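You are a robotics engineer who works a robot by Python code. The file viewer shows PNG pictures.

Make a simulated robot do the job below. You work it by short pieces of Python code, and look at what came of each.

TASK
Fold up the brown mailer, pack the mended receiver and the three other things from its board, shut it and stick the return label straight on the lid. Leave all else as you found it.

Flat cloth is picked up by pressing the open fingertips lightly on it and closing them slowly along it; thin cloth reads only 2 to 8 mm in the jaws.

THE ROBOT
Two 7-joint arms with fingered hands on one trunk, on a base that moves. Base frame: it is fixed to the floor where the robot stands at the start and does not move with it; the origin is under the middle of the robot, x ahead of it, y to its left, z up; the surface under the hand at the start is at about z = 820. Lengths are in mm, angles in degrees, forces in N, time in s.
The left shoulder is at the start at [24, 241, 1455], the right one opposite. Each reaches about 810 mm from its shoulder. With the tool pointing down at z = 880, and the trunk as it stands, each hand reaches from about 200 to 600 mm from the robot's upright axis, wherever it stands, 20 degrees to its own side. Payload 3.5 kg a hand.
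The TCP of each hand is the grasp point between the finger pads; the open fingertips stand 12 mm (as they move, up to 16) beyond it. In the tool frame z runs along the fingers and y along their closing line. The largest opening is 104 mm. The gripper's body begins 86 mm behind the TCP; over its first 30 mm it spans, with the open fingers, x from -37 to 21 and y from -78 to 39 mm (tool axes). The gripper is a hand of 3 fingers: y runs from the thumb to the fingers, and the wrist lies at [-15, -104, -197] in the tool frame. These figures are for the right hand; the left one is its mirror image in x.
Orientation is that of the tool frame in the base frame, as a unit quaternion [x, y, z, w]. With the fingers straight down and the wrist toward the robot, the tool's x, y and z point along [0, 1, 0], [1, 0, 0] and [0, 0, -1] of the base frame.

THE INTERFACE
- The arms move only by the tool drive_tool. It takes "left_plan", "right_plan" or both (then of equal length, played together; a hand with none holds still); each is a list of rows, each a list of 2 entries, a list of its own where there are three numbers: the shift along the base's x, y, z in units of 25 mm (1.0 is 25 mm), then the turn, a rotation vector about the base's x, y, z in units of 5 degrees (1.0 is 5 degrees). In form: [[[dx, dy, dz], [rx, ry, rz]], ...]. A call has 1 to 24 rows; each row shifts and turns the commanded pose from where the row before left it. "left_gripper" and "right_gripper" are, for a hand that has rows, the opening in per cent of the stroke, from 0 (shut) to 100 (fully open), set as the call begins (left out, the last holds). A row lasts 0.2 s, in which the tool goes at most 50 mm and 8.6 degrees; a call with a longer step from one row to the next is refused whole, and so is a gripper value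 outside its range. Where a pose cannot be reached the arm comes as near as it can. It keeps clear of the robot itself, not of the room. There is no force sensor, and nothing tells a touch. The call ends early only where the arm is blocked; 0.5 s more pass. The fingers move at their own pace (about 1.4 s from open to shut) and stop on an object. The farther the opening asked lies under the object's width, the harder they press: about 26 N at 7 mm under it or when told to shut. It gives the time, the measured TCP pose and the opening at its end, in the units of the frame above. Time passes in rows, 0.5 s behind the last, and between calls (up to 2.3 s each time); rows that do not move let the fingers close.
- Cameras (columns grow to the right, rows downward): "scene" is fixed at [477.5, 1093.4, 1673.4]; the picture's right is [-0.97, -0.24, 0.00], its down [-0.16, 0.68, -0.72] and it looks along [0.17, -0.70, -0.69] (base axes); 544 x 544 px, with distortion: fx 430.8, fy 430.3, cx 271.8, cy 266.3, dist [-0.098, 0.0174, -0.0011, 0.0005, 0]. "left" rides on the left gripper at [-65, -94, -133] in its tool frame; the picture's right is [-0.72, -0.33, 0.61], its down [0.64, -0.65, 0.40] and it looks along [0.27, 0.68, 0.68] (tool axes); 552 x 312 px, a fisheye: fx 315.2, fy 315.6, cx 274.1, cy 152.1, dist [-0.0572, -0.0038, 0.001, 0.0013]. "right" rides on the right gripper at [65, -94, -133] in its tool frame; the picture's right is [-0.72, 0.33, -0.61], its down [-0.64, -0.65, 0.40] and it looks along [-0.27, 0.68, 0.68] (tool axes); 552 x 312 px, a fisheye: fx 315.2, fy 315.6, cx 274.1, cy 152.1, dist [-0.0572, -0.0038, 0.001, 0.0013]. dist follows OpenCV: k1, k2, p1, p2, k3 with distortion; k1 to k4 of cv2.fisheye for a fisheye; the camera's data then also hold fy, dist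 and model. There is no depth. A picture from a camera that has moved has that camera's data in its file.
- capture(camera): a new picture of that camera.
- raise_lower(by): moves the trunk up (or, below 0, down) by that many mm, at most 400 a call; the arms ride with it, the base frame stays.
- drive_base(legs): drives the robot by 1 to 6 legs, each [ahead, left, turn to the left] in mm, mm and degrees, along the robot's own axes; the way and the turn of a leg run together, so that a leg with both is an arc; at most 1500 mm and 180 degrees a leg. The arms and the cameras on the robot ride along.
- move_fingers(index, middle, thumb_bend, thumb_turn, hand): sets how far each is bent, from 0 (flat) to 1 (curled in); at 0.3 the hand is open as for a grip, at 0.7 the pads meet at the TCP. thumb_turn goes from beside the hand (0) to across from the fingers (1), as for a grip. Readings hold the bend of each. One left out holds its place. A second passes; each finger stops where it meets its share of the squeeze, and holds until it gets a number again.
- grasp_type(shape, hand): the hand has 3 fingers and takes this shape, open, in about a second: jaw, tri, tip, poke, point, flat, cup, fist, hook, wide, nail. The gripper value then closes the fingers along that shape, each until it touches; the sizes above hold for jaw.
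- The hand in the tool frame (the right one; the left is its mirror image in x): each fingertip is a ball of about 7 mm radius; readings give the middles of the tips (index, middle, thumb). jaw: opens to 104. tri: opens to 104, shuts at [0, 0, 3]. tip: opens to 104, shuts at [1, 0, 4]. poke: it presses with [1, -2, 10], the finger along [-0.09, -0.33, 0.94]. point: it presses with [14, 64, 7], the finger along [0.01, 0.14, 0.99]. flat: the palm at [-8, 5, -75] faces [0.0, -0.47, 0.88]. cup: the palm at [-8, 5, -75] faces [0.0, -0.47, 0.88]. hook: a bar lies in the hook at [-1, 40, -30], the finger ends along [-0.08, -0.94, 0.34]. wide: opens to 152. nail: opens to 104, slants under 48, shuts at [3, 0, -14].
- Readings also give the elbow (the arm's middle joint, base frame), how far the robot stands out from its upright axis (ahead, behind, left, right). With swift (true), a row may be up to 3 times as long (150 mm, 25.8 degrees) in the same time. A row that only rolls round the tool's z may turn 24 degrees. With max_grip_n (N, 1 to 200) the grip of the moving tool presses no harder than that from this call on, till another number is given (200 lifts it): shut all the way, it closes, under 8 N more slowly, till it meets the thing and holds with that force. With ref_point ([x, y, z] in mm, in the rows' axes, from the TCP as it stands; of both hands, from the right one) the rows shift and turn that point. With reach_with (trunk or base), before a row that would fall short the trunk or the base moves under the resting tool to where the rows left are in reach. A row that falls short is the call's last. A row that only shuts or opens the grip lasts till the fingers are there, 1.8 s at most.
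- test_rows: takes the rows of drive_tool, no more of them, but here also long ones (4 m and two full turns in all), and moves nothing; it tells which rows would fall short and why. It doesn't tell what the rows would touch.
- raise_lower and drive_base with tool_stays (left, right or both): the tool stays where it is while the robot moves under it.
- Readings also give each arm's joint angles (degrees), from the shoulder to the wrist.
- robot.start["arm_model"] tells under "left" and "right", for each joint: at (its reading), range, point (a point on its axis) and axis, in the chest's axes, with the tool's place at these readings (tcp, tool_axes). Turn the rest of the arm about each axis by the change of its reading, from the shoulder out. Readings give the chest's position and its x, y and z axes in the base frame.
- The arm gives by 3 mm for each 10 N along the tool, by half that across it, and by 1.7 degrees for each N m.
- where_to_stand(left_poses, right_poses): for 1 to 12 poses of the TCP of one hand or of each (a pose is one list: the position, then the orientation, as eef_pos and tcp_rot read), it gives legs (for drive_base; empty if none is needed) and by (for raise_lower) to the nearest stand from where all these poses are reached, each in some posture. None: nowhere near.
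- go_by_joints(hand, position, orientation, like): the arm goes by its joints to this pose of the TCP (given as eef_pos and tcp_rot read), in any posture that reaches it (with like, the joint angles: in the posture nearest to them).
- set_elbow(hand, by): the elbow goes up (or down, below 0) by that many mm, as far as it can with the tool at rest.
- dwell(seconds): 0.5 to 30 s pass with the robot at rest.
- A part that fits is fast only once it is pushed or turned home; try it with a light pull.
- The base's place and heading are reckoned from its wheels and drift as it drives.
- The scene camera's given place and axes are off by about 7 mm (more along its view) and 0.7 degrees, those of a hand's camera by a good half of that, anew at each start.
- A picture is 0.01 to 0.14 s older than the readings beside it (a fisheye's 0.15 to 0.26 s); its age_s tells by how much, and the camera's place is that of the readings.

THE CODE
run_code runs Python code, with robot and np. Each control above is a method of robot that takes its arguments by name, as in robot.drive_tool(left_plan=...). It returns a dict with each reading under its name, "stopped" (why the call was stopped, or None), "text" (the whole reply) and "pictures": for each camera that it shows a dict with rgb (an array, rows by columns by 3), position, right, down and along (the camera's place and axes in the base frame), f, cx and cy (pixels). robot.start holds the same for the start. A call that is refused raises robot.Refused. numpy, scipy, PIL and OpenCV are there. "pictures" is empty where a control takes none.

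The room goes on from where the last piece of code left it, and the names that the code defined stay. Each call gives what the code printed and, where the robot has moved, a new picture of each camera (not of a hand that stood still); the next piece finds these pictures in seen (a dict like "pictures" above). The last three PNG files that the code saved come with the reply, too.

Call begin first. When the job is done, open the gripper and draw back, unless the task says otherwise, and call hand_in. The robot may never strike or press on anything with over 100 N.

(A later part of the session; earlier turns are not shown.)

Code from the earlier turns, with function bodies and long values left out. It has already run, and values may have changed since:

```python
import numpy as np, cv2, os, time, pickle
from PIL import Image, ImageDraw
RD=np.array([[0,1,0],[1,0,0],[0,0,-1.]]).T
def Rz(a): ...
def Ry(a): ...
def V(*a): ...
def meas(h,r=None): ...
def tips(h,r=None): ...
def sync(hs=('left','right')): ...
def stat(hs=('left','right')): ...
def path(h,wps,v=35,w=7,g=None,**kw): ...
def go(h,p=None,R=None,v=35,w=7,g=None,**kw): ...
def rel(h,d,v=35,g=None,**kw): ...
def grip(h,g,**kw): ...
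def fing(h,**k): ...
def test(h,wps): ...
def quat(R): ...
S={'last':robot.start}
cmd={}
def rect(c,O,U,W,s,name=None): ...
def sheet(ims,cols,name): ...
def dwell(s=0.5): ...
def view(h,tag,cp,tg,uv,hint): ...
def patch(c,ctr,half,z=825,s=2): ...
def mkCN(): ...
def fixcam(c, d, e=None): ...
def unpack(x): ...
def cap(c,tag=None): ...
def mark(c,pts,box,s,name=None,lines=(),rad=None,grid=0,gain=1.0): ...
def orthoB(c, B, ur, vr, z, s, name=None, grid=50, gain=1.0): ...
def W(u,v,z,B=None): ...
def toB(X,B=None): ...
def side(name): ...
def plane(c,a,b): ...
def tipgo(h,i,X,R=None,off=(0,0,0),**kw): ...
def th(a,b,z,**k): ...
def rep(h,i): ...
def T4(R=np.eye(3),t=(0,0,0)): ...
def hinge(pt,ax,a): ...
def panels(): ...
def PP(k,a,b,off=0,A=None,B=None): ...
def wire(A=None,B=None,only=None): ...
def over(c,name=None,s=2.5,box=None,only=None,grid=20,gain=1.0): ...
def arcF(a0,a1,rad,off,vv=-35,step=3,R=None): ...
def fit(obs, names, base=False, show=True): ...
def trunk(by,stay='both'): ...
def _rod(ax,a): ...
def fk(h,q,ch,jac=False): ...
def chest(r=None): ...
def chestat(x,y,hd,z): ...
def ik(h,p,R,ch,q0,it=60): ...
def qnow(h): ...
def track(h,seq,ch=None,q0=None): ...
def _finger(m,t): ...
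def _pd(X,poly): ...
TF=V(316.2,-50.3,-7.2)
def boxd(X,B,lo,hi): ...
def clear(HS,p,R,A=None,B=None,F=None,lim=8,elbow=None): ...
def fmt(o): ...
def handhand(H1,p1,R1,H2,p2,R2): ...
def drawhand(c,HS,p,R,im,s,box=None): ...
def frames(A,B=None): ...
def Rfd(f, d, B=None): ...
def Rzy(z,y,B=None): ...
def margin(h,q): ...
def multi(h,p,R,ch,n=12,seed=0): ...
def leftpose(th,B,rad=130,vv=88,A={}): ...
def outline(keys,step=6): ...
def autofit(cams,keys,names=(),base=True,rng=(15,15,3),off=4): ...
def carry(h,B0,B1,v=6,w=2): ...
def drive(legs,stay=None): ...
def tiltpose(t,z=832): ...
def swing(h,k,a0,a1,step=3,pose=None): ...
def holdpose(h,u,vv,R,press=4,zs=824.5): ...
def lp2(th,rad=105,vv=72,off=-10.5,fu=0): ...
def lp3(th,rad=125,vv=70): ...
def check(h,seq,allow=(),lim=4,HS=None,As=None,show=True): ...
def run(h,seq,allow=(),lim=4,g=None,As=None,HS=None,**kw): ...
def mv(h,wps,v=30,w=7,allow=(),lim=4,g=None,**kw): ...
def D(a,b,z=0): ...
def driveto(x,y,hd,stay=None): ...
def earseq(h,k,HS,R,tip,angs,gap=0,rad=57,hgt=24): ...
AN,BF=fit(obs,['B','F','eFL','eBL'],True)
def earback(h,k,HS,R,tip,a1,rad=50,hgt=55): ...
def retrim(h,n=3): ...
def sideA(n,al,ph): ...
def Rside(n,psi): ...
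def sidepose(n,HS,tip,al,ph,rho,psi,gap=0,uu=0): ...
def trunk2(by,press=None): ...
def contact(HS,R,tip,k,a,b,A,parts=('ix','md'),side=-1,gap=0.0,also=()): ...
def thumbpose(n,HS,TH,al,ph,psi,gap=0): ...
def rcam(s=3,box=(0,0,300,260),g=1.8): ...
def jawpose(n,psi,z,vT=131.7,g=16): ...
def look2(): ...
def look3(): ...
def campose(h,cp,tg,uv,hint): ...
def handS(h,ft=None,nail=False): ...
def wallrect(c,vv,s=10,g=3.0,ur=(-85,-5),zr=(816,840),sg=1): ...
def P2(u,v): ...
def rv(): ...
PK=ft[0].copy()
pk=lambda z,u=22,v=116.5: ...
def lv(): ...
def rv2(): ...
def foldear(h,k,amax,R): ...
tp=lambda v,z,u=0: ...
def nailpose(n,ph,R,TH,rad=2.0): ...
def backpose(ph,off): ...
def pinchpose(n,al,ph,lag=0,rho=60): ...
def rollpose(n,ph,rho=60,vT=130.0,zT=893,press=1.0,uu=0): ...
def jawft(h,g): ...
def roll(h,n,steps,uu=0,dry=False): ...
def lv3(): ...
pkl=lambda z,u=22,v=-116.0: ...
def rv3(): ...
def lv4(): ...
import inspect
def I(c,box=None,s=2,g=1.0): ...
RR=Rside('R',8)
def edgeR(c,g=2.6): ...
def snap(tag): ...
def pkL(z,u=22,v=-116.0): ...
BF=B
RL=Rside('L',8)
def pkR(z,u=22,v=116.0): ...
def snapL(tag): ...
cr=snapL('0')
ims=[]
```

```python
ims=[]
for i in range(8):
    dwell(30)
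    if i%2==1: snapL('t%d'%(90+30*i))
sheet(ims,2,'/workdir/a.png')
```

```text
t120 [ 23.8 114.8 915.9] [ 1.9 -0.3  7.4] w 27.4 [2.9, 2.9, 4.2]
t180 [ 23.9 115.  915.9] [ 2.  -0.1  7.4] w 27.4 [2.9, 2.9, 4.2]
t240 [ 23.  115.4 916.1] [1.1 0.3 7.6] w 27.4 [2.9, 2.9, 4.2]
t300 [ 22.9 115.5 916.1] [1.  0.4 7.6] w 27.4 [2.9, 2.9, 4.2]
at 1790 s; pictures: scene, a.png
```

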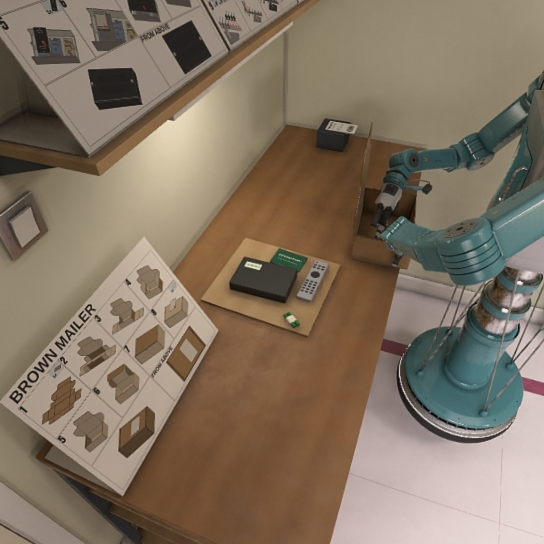

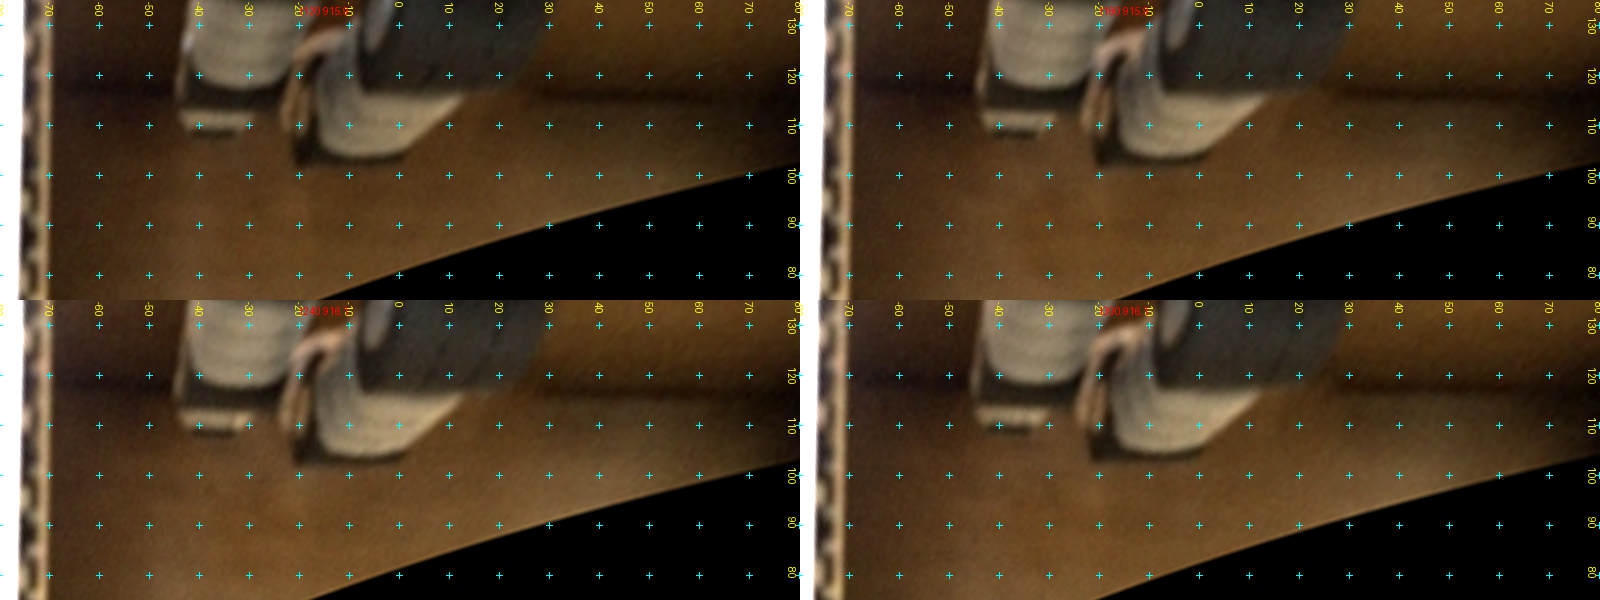

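```python
ims=[]
grip('left',45)
rel('right',(0,0,6),v=2); snapL('up6')
rel('right',(0,0,10),v=2); snapL('up16')
for t in (10,30):
    dwell(t); snapL('t%d'%t)
sheet(ims,2,'/workdir/a.png')
```

```text
up6 [ 23.2 114.9 916.3] [ 1.3 -0.1  1.8] w 42.6 [2.9, 2.9, 4.2]
up16 [ 23.4 114.5 924.1] [ 1.5 -0.5 -0.4] w 42.6 [2.1, 0.8, 3.2]
t10 [ 23.4 114.5 923.8] [ 1.5 -0.5 -0.7] w 42.6 [2.1, 0.8, 3.2]
t30 [ 23.4 114.5 923.8] [ 1.5 -0.5 -0.7] w 42.6 [2.1, 0.8, 3.2]
at 1837 s; pictures: scene, right, left, a.png
```

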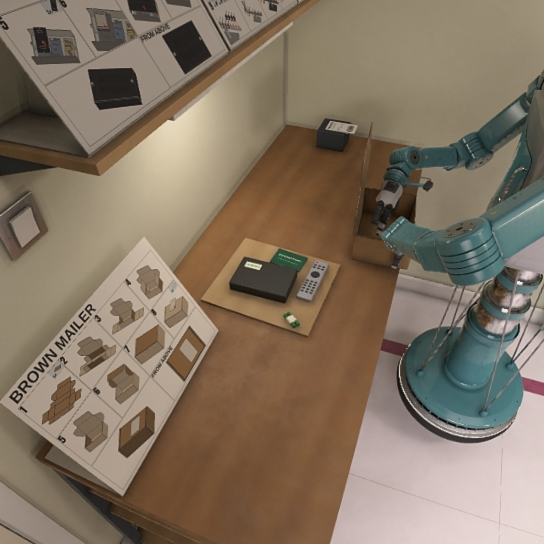

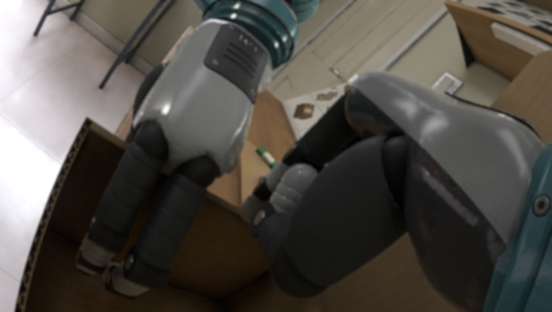

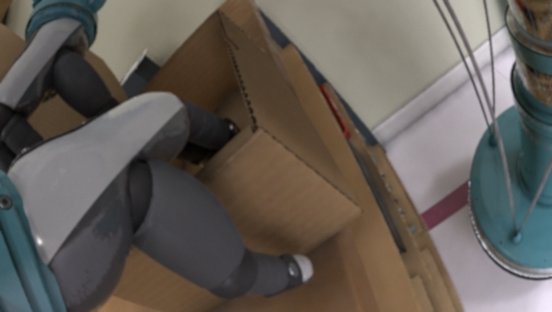

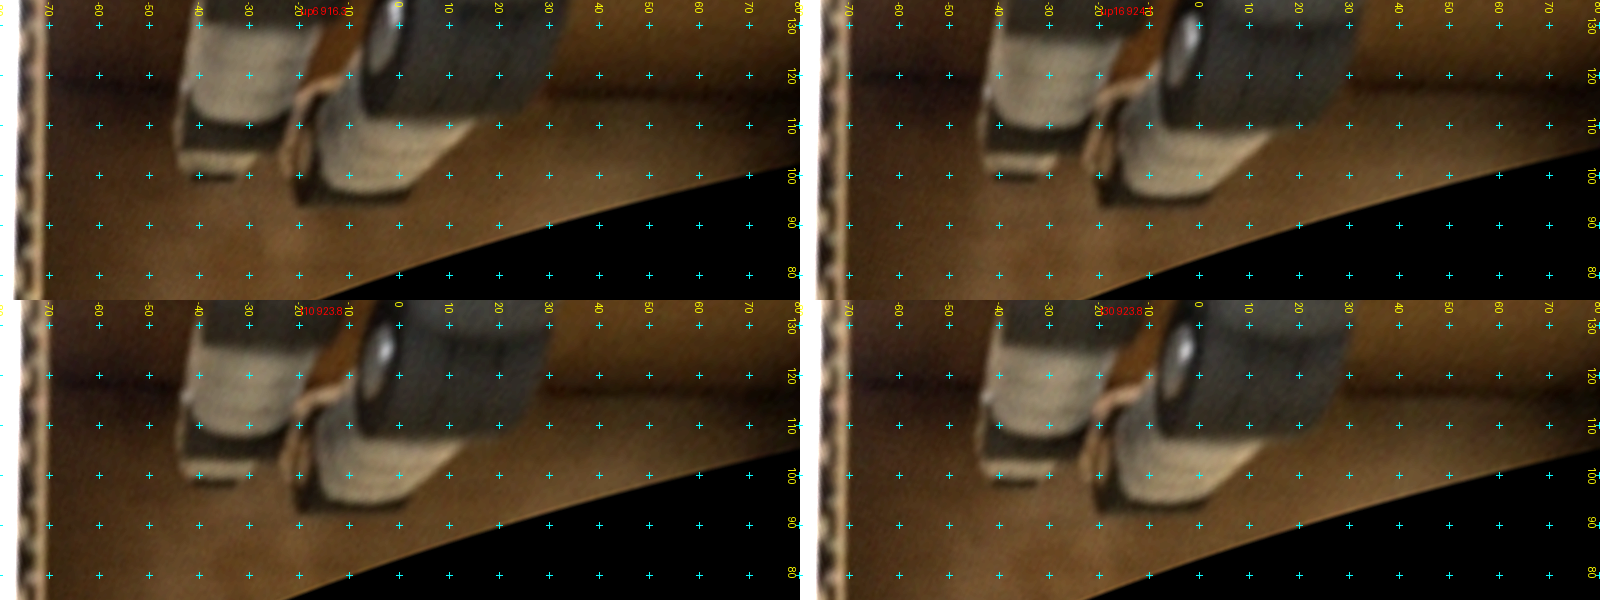

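```python
AN.update(sL=90,iL=90)
p,R=cmd['right']
mv('right',[(p+V(0,0,45),R),(p+V(0,0,60)+D(-40,-130),R)],v=25,allow=('sL','iL','oL'))
p,R=cmd['left']
mv('left',[(p+V(0,0,115),R)],v=15,allow=('sL','iL','oL','F','eFL'))
dwell(5)
cs=cap('scene'); cl=cap('left'); cr=cap('right')
over(cl,'/workdir/a.png',3.5,box=(200,10,500,312),gain=1.9); over(cr,'/workdir/b.png',4,box=(20,100,300,312),gain=2.2); over(cs,'/workdir/c.png',6,box=(330,110,440,290),gain=1.5)
print(S['last']['text'])
```

```text
right ik 0 margin 25 hands (21, 'ix3', 'palm') | 
left ik 0 margin 23 hands (76, 'md1', 'md1') | 
time_s: 1846.3
left_eef_pos: [355.5, 166.6, 969.8]
left_tcp_rot: [0.998, -0.008, -0.002, 0.068]
left_grip_width: 42.6
left_shape: jaw
left_bend: [0.52, 0.52, 0.53, 1.0]
left_fingertips: [[-6.1, 29.6, 4.3], [11.6, 31.0, 4.0], [0.0, -30.8, 3.2]]
left_joint angles: [93.6, 57.6, -114.7, 121.2, 102.9, -27.7, -36.9]
left_elbow: [276.1, 534.5, 1261.6]
right_eef_pos: [374.4, 27.4, 987.5]
right_tcp_rot: [0.156, 0.96, 0.228, 0.037]
right_grip_width: 0.0
right_shape: poke
right_bend: [0.71, 0.93, 1.0, 1.0]
right_fingertips: [[2.1, 0.8, 3.2], [-9.0, -4.1, -46.6], [6.1, -3.6, -40.7]]
right_joint angles: [27.7, 29.0, -36.5, 114.0, -105.9, 57.4, 144.1]
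right_elbow: [113.7, -301.6, 1032.3]
trunk travel left (down, up): [-371.0, 383.0]
robot x, y, heading: [-16.9, 89.3, -7.5]
stands out: [434.0, 240.0, 552.0, 445.0]
chest position: [10.9, 83.2, 1274.2]
chest axes: [[0.9891, -0.1246, -0.0788], [0.125, 0.9922, 0.0], [0.0782, -0.0099, 0.9969]]
at 1846 s; pictures: scene, right, left, a.png, b.png, c.png
```

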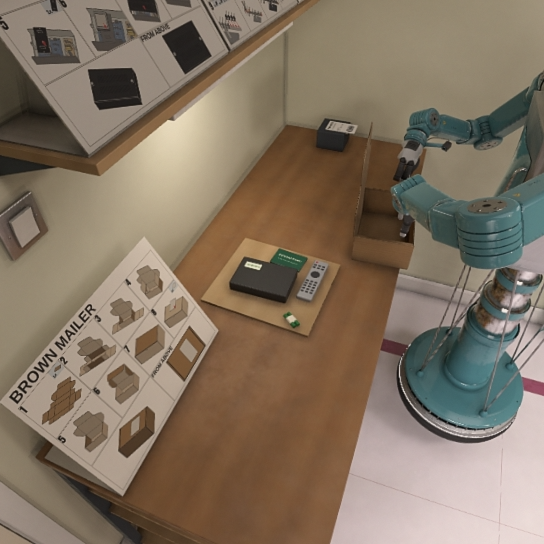

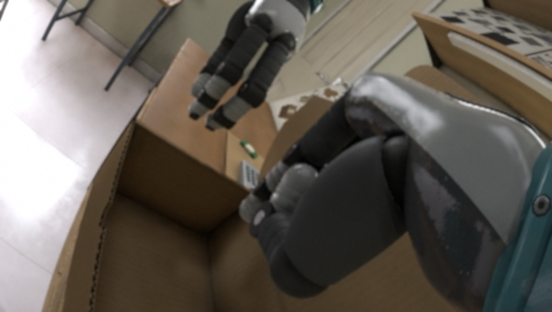

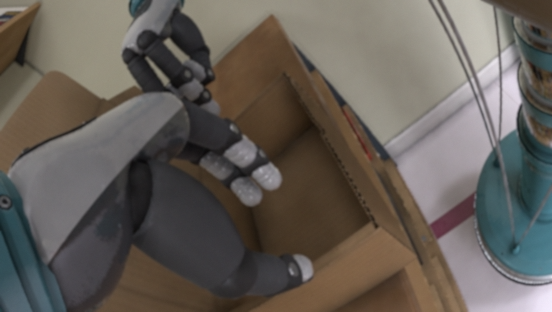

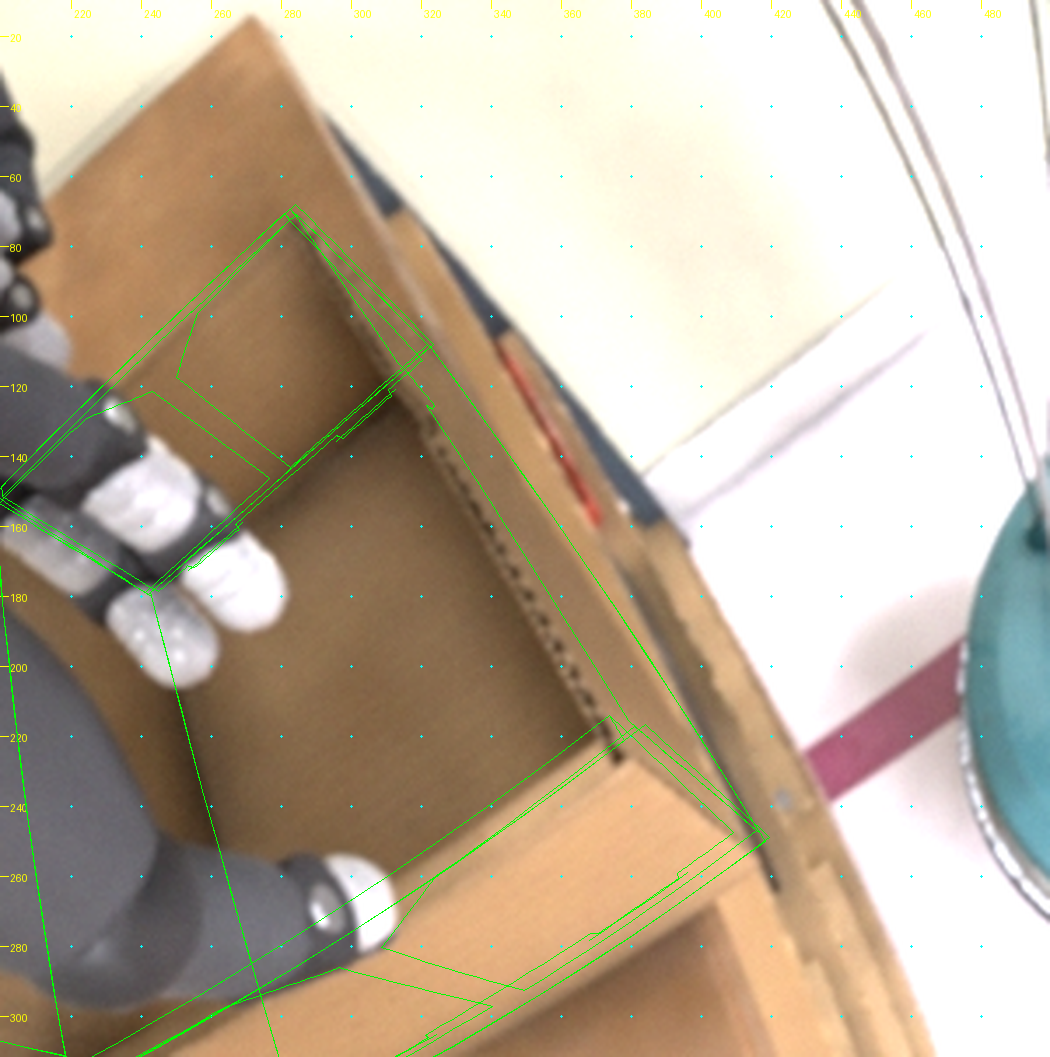

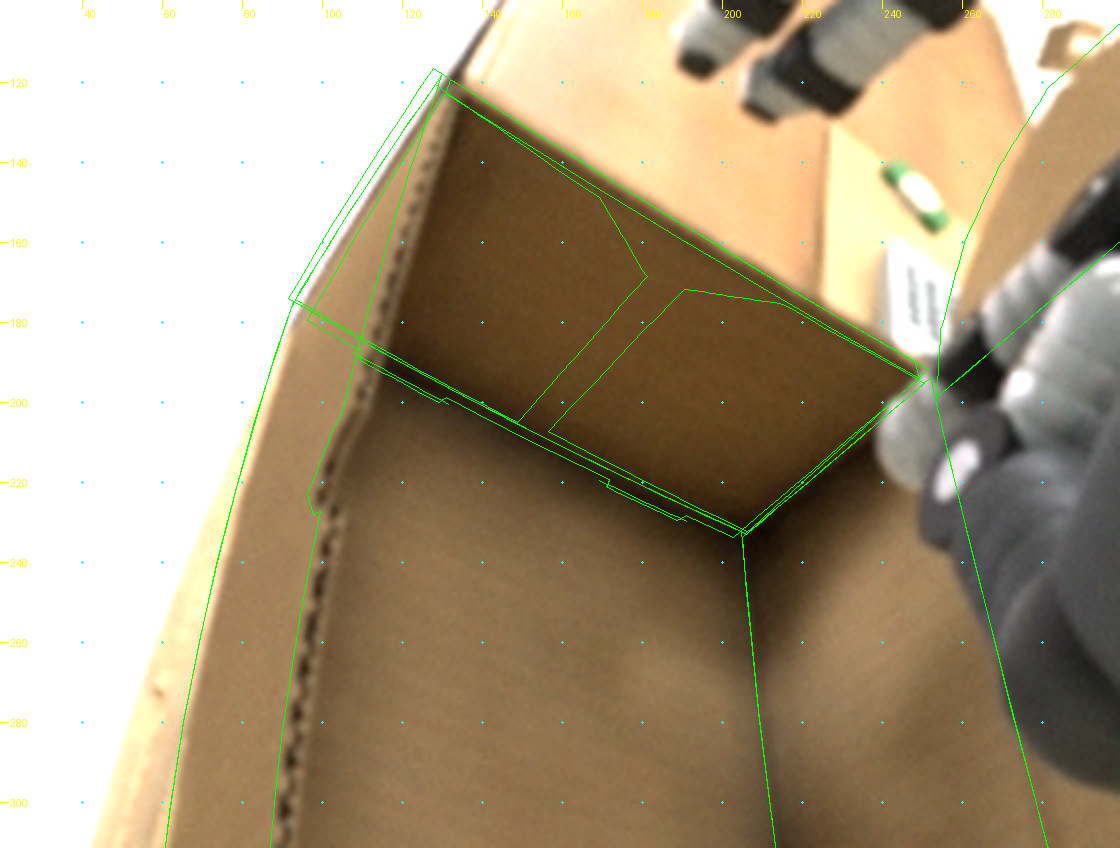

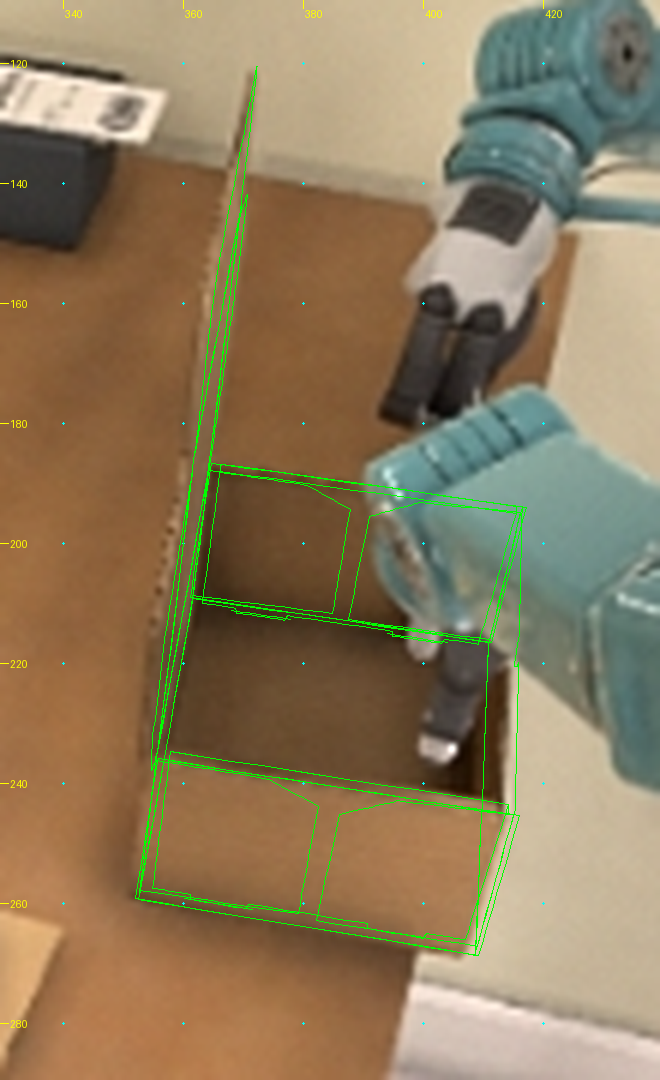

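```python
A,B=fit([(cl,(377,226),'F',-168,121),(cl,(417,256),'base',-81,123.5),(cl,(283,73),'F',-168,-121),(cr,(133.5,122),'F',-168,121),(cr,(206,233),'base',77,116),(cs,(352.3,258.8),'base',81,123.5),(cs,(406.3,268.7),'base',-81,123.5)],[],True)
BF=B; print('table coords',toB([BF[0],BF[1],0],TF))
mv('right',[(W(-50,-200,1020),RR)],v=30)
def pushR(B): return Rz(B[2]-5)@Ry(-14)@Rz(-BF[2])@Rside('L',0)
print(np.array(S['last']['left_fingertips']))
ftj=[[-6,59,3],[11,59,4],[0,-60,2]]; HSj=handS('left',ftj)
Rp=pushR(BF); print(toB(W(-100,0,850)+np.array(ftj)@Rp.T))
print(fmt(clear(HSj,W(-100,0,850),Rp,lim=25)))
print(test('left',[(W(-115,30,990),Rp),(W(-115,10,855),Rp)]))
```

```text
{} [394.4  51.2  -1.2] res [1.  0.6 1.5 3.8 2.2 2.3 1.6]
table coords [ 64.9 110.5   0. ]
right ik 0 margin 29 hands (96, 'md1', 'md1') | 
[[ -6.1  29.6   4.3]
 [ 11.6  31.    4. ]
 [  0.  -30.8   3.2]]
[[-110.2  -58.3  845.6]
 [ -93.5  -59.8  848.8]
 [ -94.3   59.7  848.1]]
md3/F:5 th3/F:5 md2/F:8 th2/F:10 md1/F:12 th3/base:21 th1/F:21 md3/base:21 ix3/F:21
every row is in reach
left fingertips at the last pose, as now bent (base frame): [[271.0, 34.0, 850.0], [288.0, 31.0, 854.0], [284.0, 94.0, 853.0]]
at 1848 s; pictures: scene, right
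```

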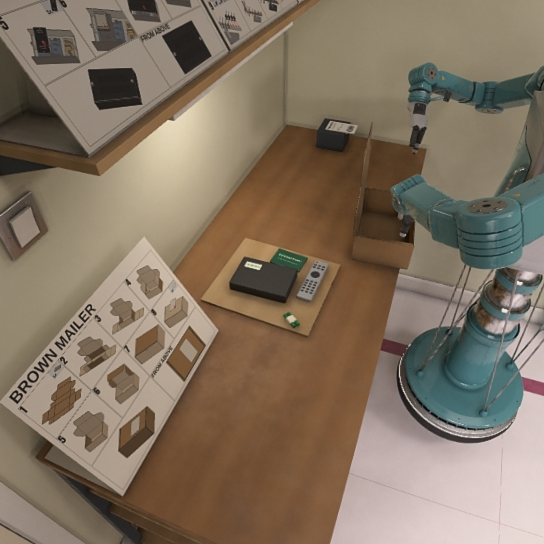

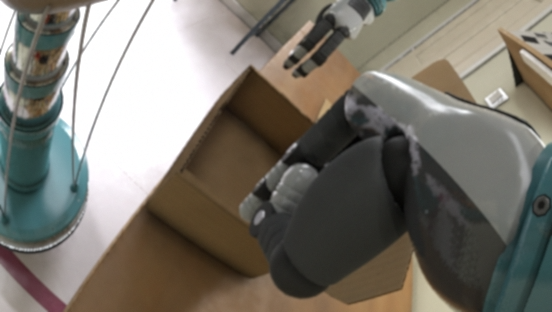

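```python
mv('left',[(W(-115,40,990),Rp)],v=25)
grip('left',100,max_grip_n=200)
mv('left',[(W(-112,0,860),Rp),(W(-104,0,848),Rp)],v=20)
B1=np.r_[W(100,88,0,TF)[:2],-7.2]; print(B1)
R1=Rz(B1[2]-BF[2])@Rp
path('left',[(W(-96,0,848),Rp),(W(-95,0,848,B1),R1)],v=4,w=1)
go('left',W(-115,0,850,B1),v=10)
BF=B1
mv('left',[(W(-120,30,990),R1)],v=25)
cs=cap('scene'); cl=cap('left'); cr=cap('right')
over(cl,'/workdir/a.png',2.5,gain=1.6); over(cr,'/workdir/b.png',2.5,gain=1.6); over(cs,'/workdir/c.png',6,box=(320,100,430,280),gain=1.5)
```

```text
left ik 0 margin 3 hands (169, 'md1', 'md1') | 
left ik 0 margin 5 hands (158, 'md1', 'md1') | md3/F:9 th3/F:9 md2/F:12
[426.4  24.5  -7.2]
left ik 0 margin 13 hands (128, 'md1', 'md1') |
at 1859 s; pictures: scene, left, a.png, b.png, c.png
```

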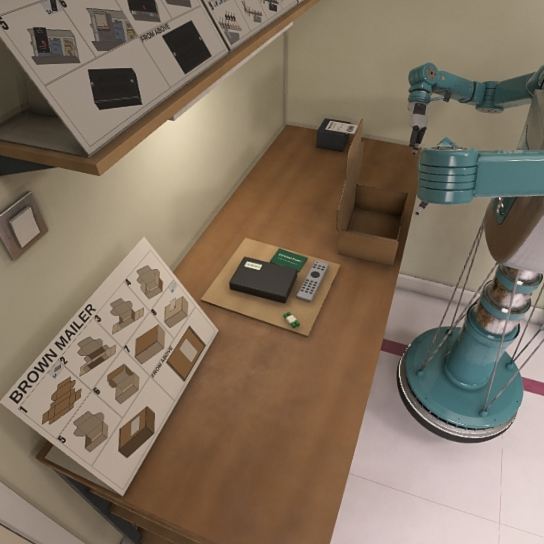

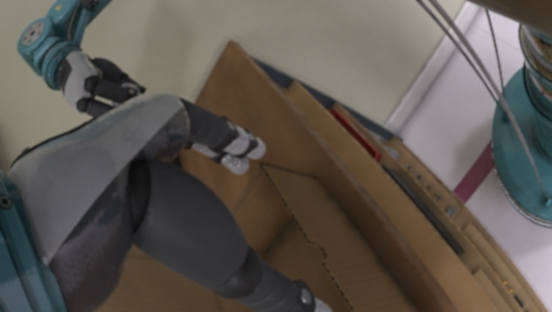

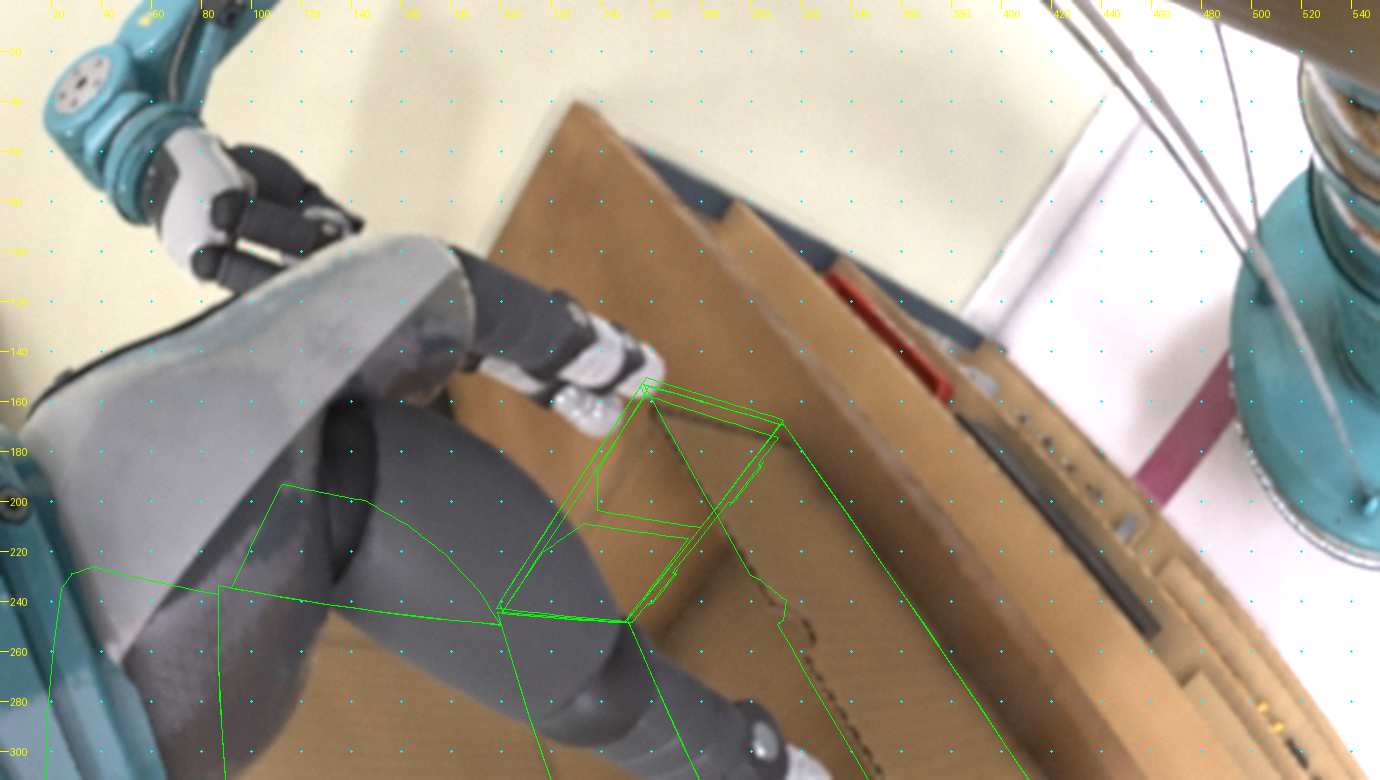

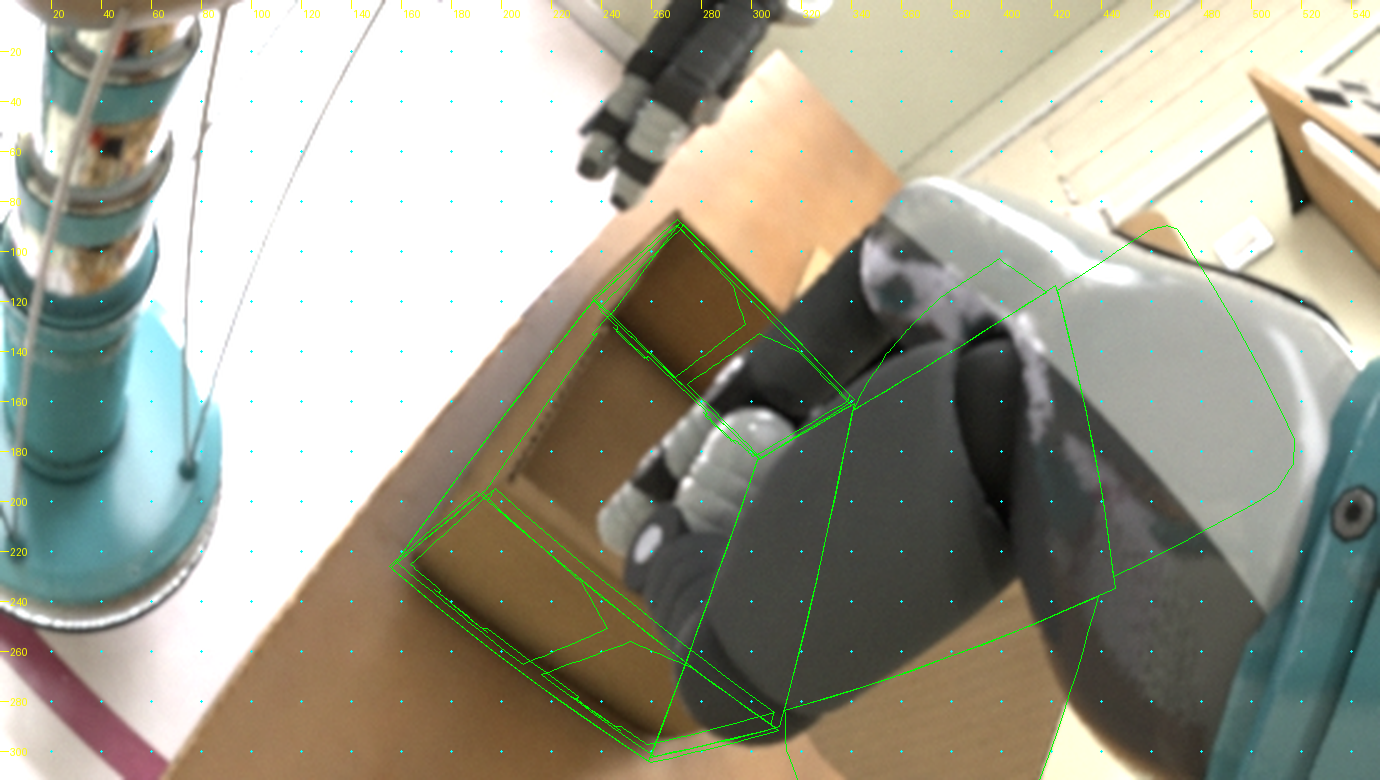

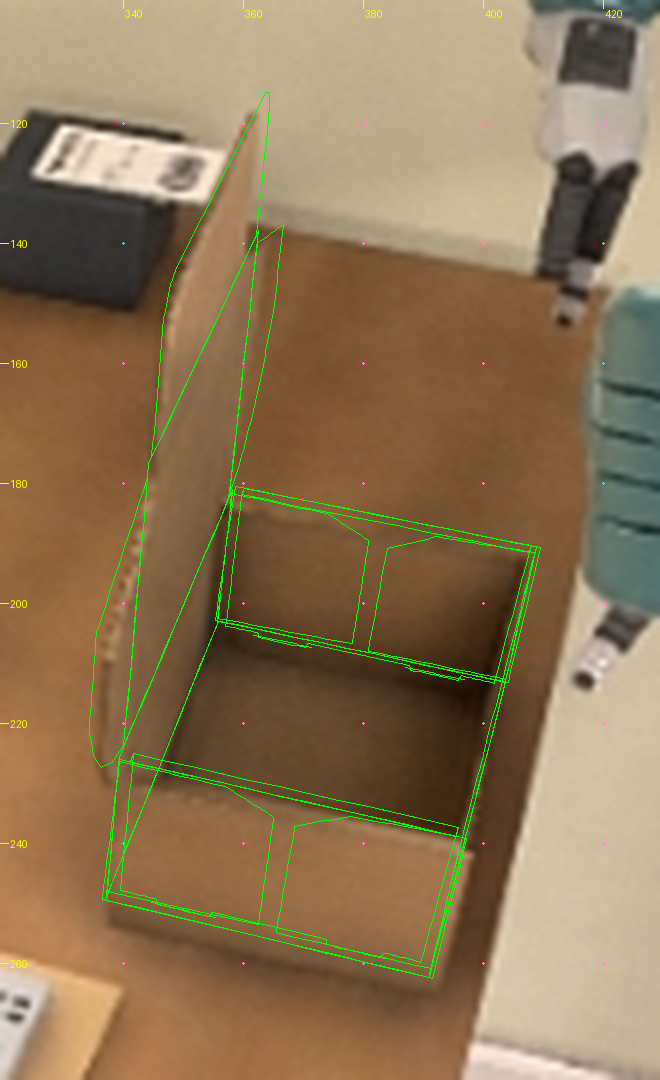

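```python
A,B=fit([(cl,(262,165),'F',-168,-121),(cl,(315,178),'base',-81,-123.5),(cr,(204,191),'F',-168,-121),(cr,(270,85),'F',-168,121),(cr,(165,222),'base',-81,-123.5),(cs,(337.5,253),'base',81,123.5),(cs,(392,264.3),'base',-81,123.5),(cs,(356.5,183),'B',166.5,-121)],[],True)
BF=B; print('table coords',toB([BF[0],BF[1],0],TF))
Rg=Rz(-6.3-BF[2])@Rside('L',0); RDb=Rz(BF[2])@RD
print(Rg.round(2),RDb.round(2))
poses=[(V(694.5,321,846),Rg),(V(694.5,321,960),Rg),(W(0,0,840),RDb),(W(0,0,980),RDb)]
r=robot.where_to_stand(left_poses=[list(map(float,p))+quat(R) for p,R in poses]); print(r['text'])
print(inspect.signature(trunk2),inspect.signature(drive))
```

```text
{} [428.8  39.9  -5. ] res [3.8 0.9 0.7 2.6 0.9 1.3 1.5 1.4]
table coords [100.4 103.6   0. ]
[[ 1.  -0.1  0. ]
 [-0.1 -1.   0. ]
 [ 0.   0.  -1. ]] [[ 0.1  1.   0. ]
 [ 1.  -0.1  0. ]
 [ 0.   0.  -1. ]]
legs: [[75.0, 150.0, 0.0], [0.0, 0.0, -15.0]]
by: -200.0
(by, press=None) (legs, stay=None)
at 1859 s; pictures: scene
```

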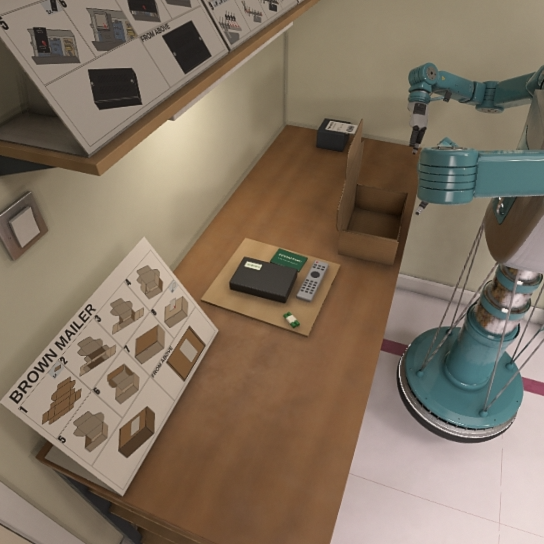

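```python
RL0=Rside('L',0)
mv('left',[(W(-100,150,1060),RL0)],v=30)
t=W(-290,220,0,TF); print(t)
r=driveto(t[0],t[1],-25); print(r['stopped'],S['last']['robot x, y, heading'],S['last']['chest position']); sync(); stat()
print(toB(cmd['left'][0]),toB(cmd['right'][0]))
print(test('left',[(V(600,330,1050),Rg),(V(694.5,321,960),Rg),(V(694.5,321,846),Rg),(V(694.5,321,980),Rg),(V(480,330,990),Rg),(W(0,260,990),RDb),(W(0,0,990),RDb),(W(0,0,840),RDb)]))
```

```text
left ik 0 margin 12 hands (147, 'md2', 'md1') | 
[ 56.1 204.3   0. ]
base [55.8, 199.7, -24.5] None []
None [55.8, 199.7, -24.5] [82.1, 190.7, 1275.5]
left p [ 434.   204.8 1060.7] err [0. 0. 0.] a 0.0 w 103.6 jaw q [116, 61, -119, 128, 113, -43, -35] elb [448, 564, 1324]
right p [ 327.7 -127.5 1019.4] err [0. 0. 0.] a 0.0 w 0.0 poke q [38, 49, -30, 111, -83, 83, 129] elb [31, -292, 1117]
[  -9.1  164.7 1060.7] [ -86.3 -175.5 1019.4]
left hand would fall short: row 6, 7, 8 (row 6: joint 4 at its end (1 is at the shoulder); short by 23.0 mm and 50.0 degrees; another posture of the arm reaches the last pose; with reach_with the robot looks for a place from which the rows are in reach)
left fingertips at the last pose, as now bent (base frame): [[485.0, 28.0, 837.0], [486.0, 45.0, 836.0], [367.0, 44.0, 839.0]]
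at 1863 s; pictures: scene, right, left
```

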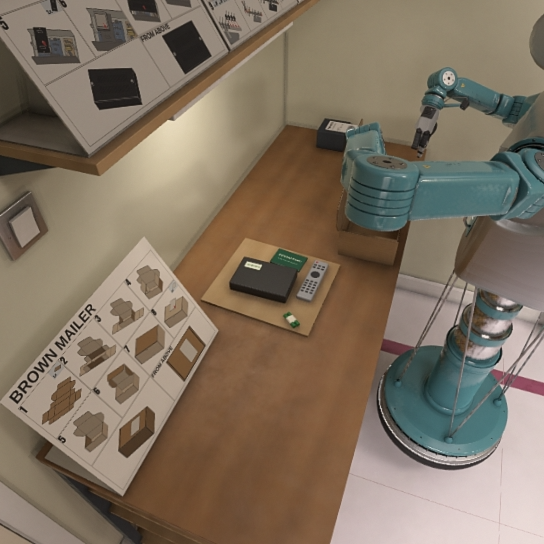

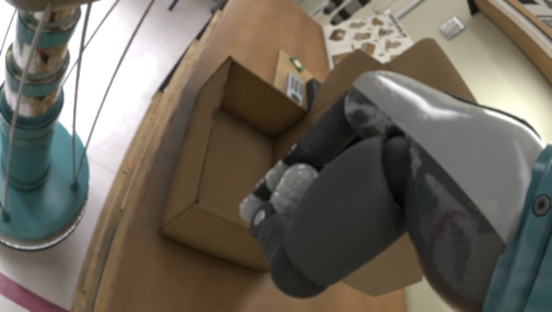

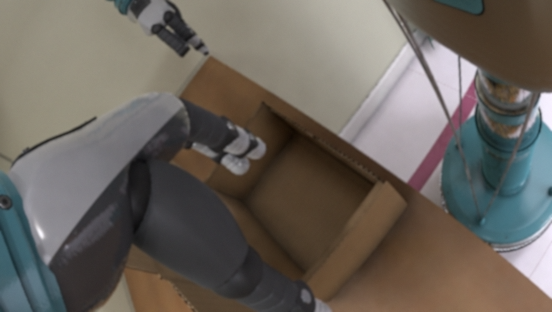

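```python
views=[]
for p,R in ((V(560,330,1060),Rg),(V(680,380,1000),Rg),(V(740,330,990),Rz(-10)@Ry(-12)@Rg)):
    mv('left',[(p,R)],v=35); dwell(0.5); views.append(cap('left'))
for i,c in enumerate(views): orthoB(c,V(0,0,0),(520,800),(160,480),845,2.6,None,grid=20).save('/workdir/v%d.png'%i)
sheet([I(c,None,1.5) for c in views],2,'/workdir/a.png')
sheet([Image.open('/workdir/v%d.png'%i) for i in range(3)],2,'/workdir/b.png')
```

```text
left ik 0 margin 18 hands (269, 'md2', 'md1') | 
left ik 0 margin 32 hands (429, 'ix2', 'md1') | 
left ik 0 margin 27 hands (512, 'ix1', 'md1') |
at 1868 s; pictures: scene, left, v2.png, a.png, b.png
```

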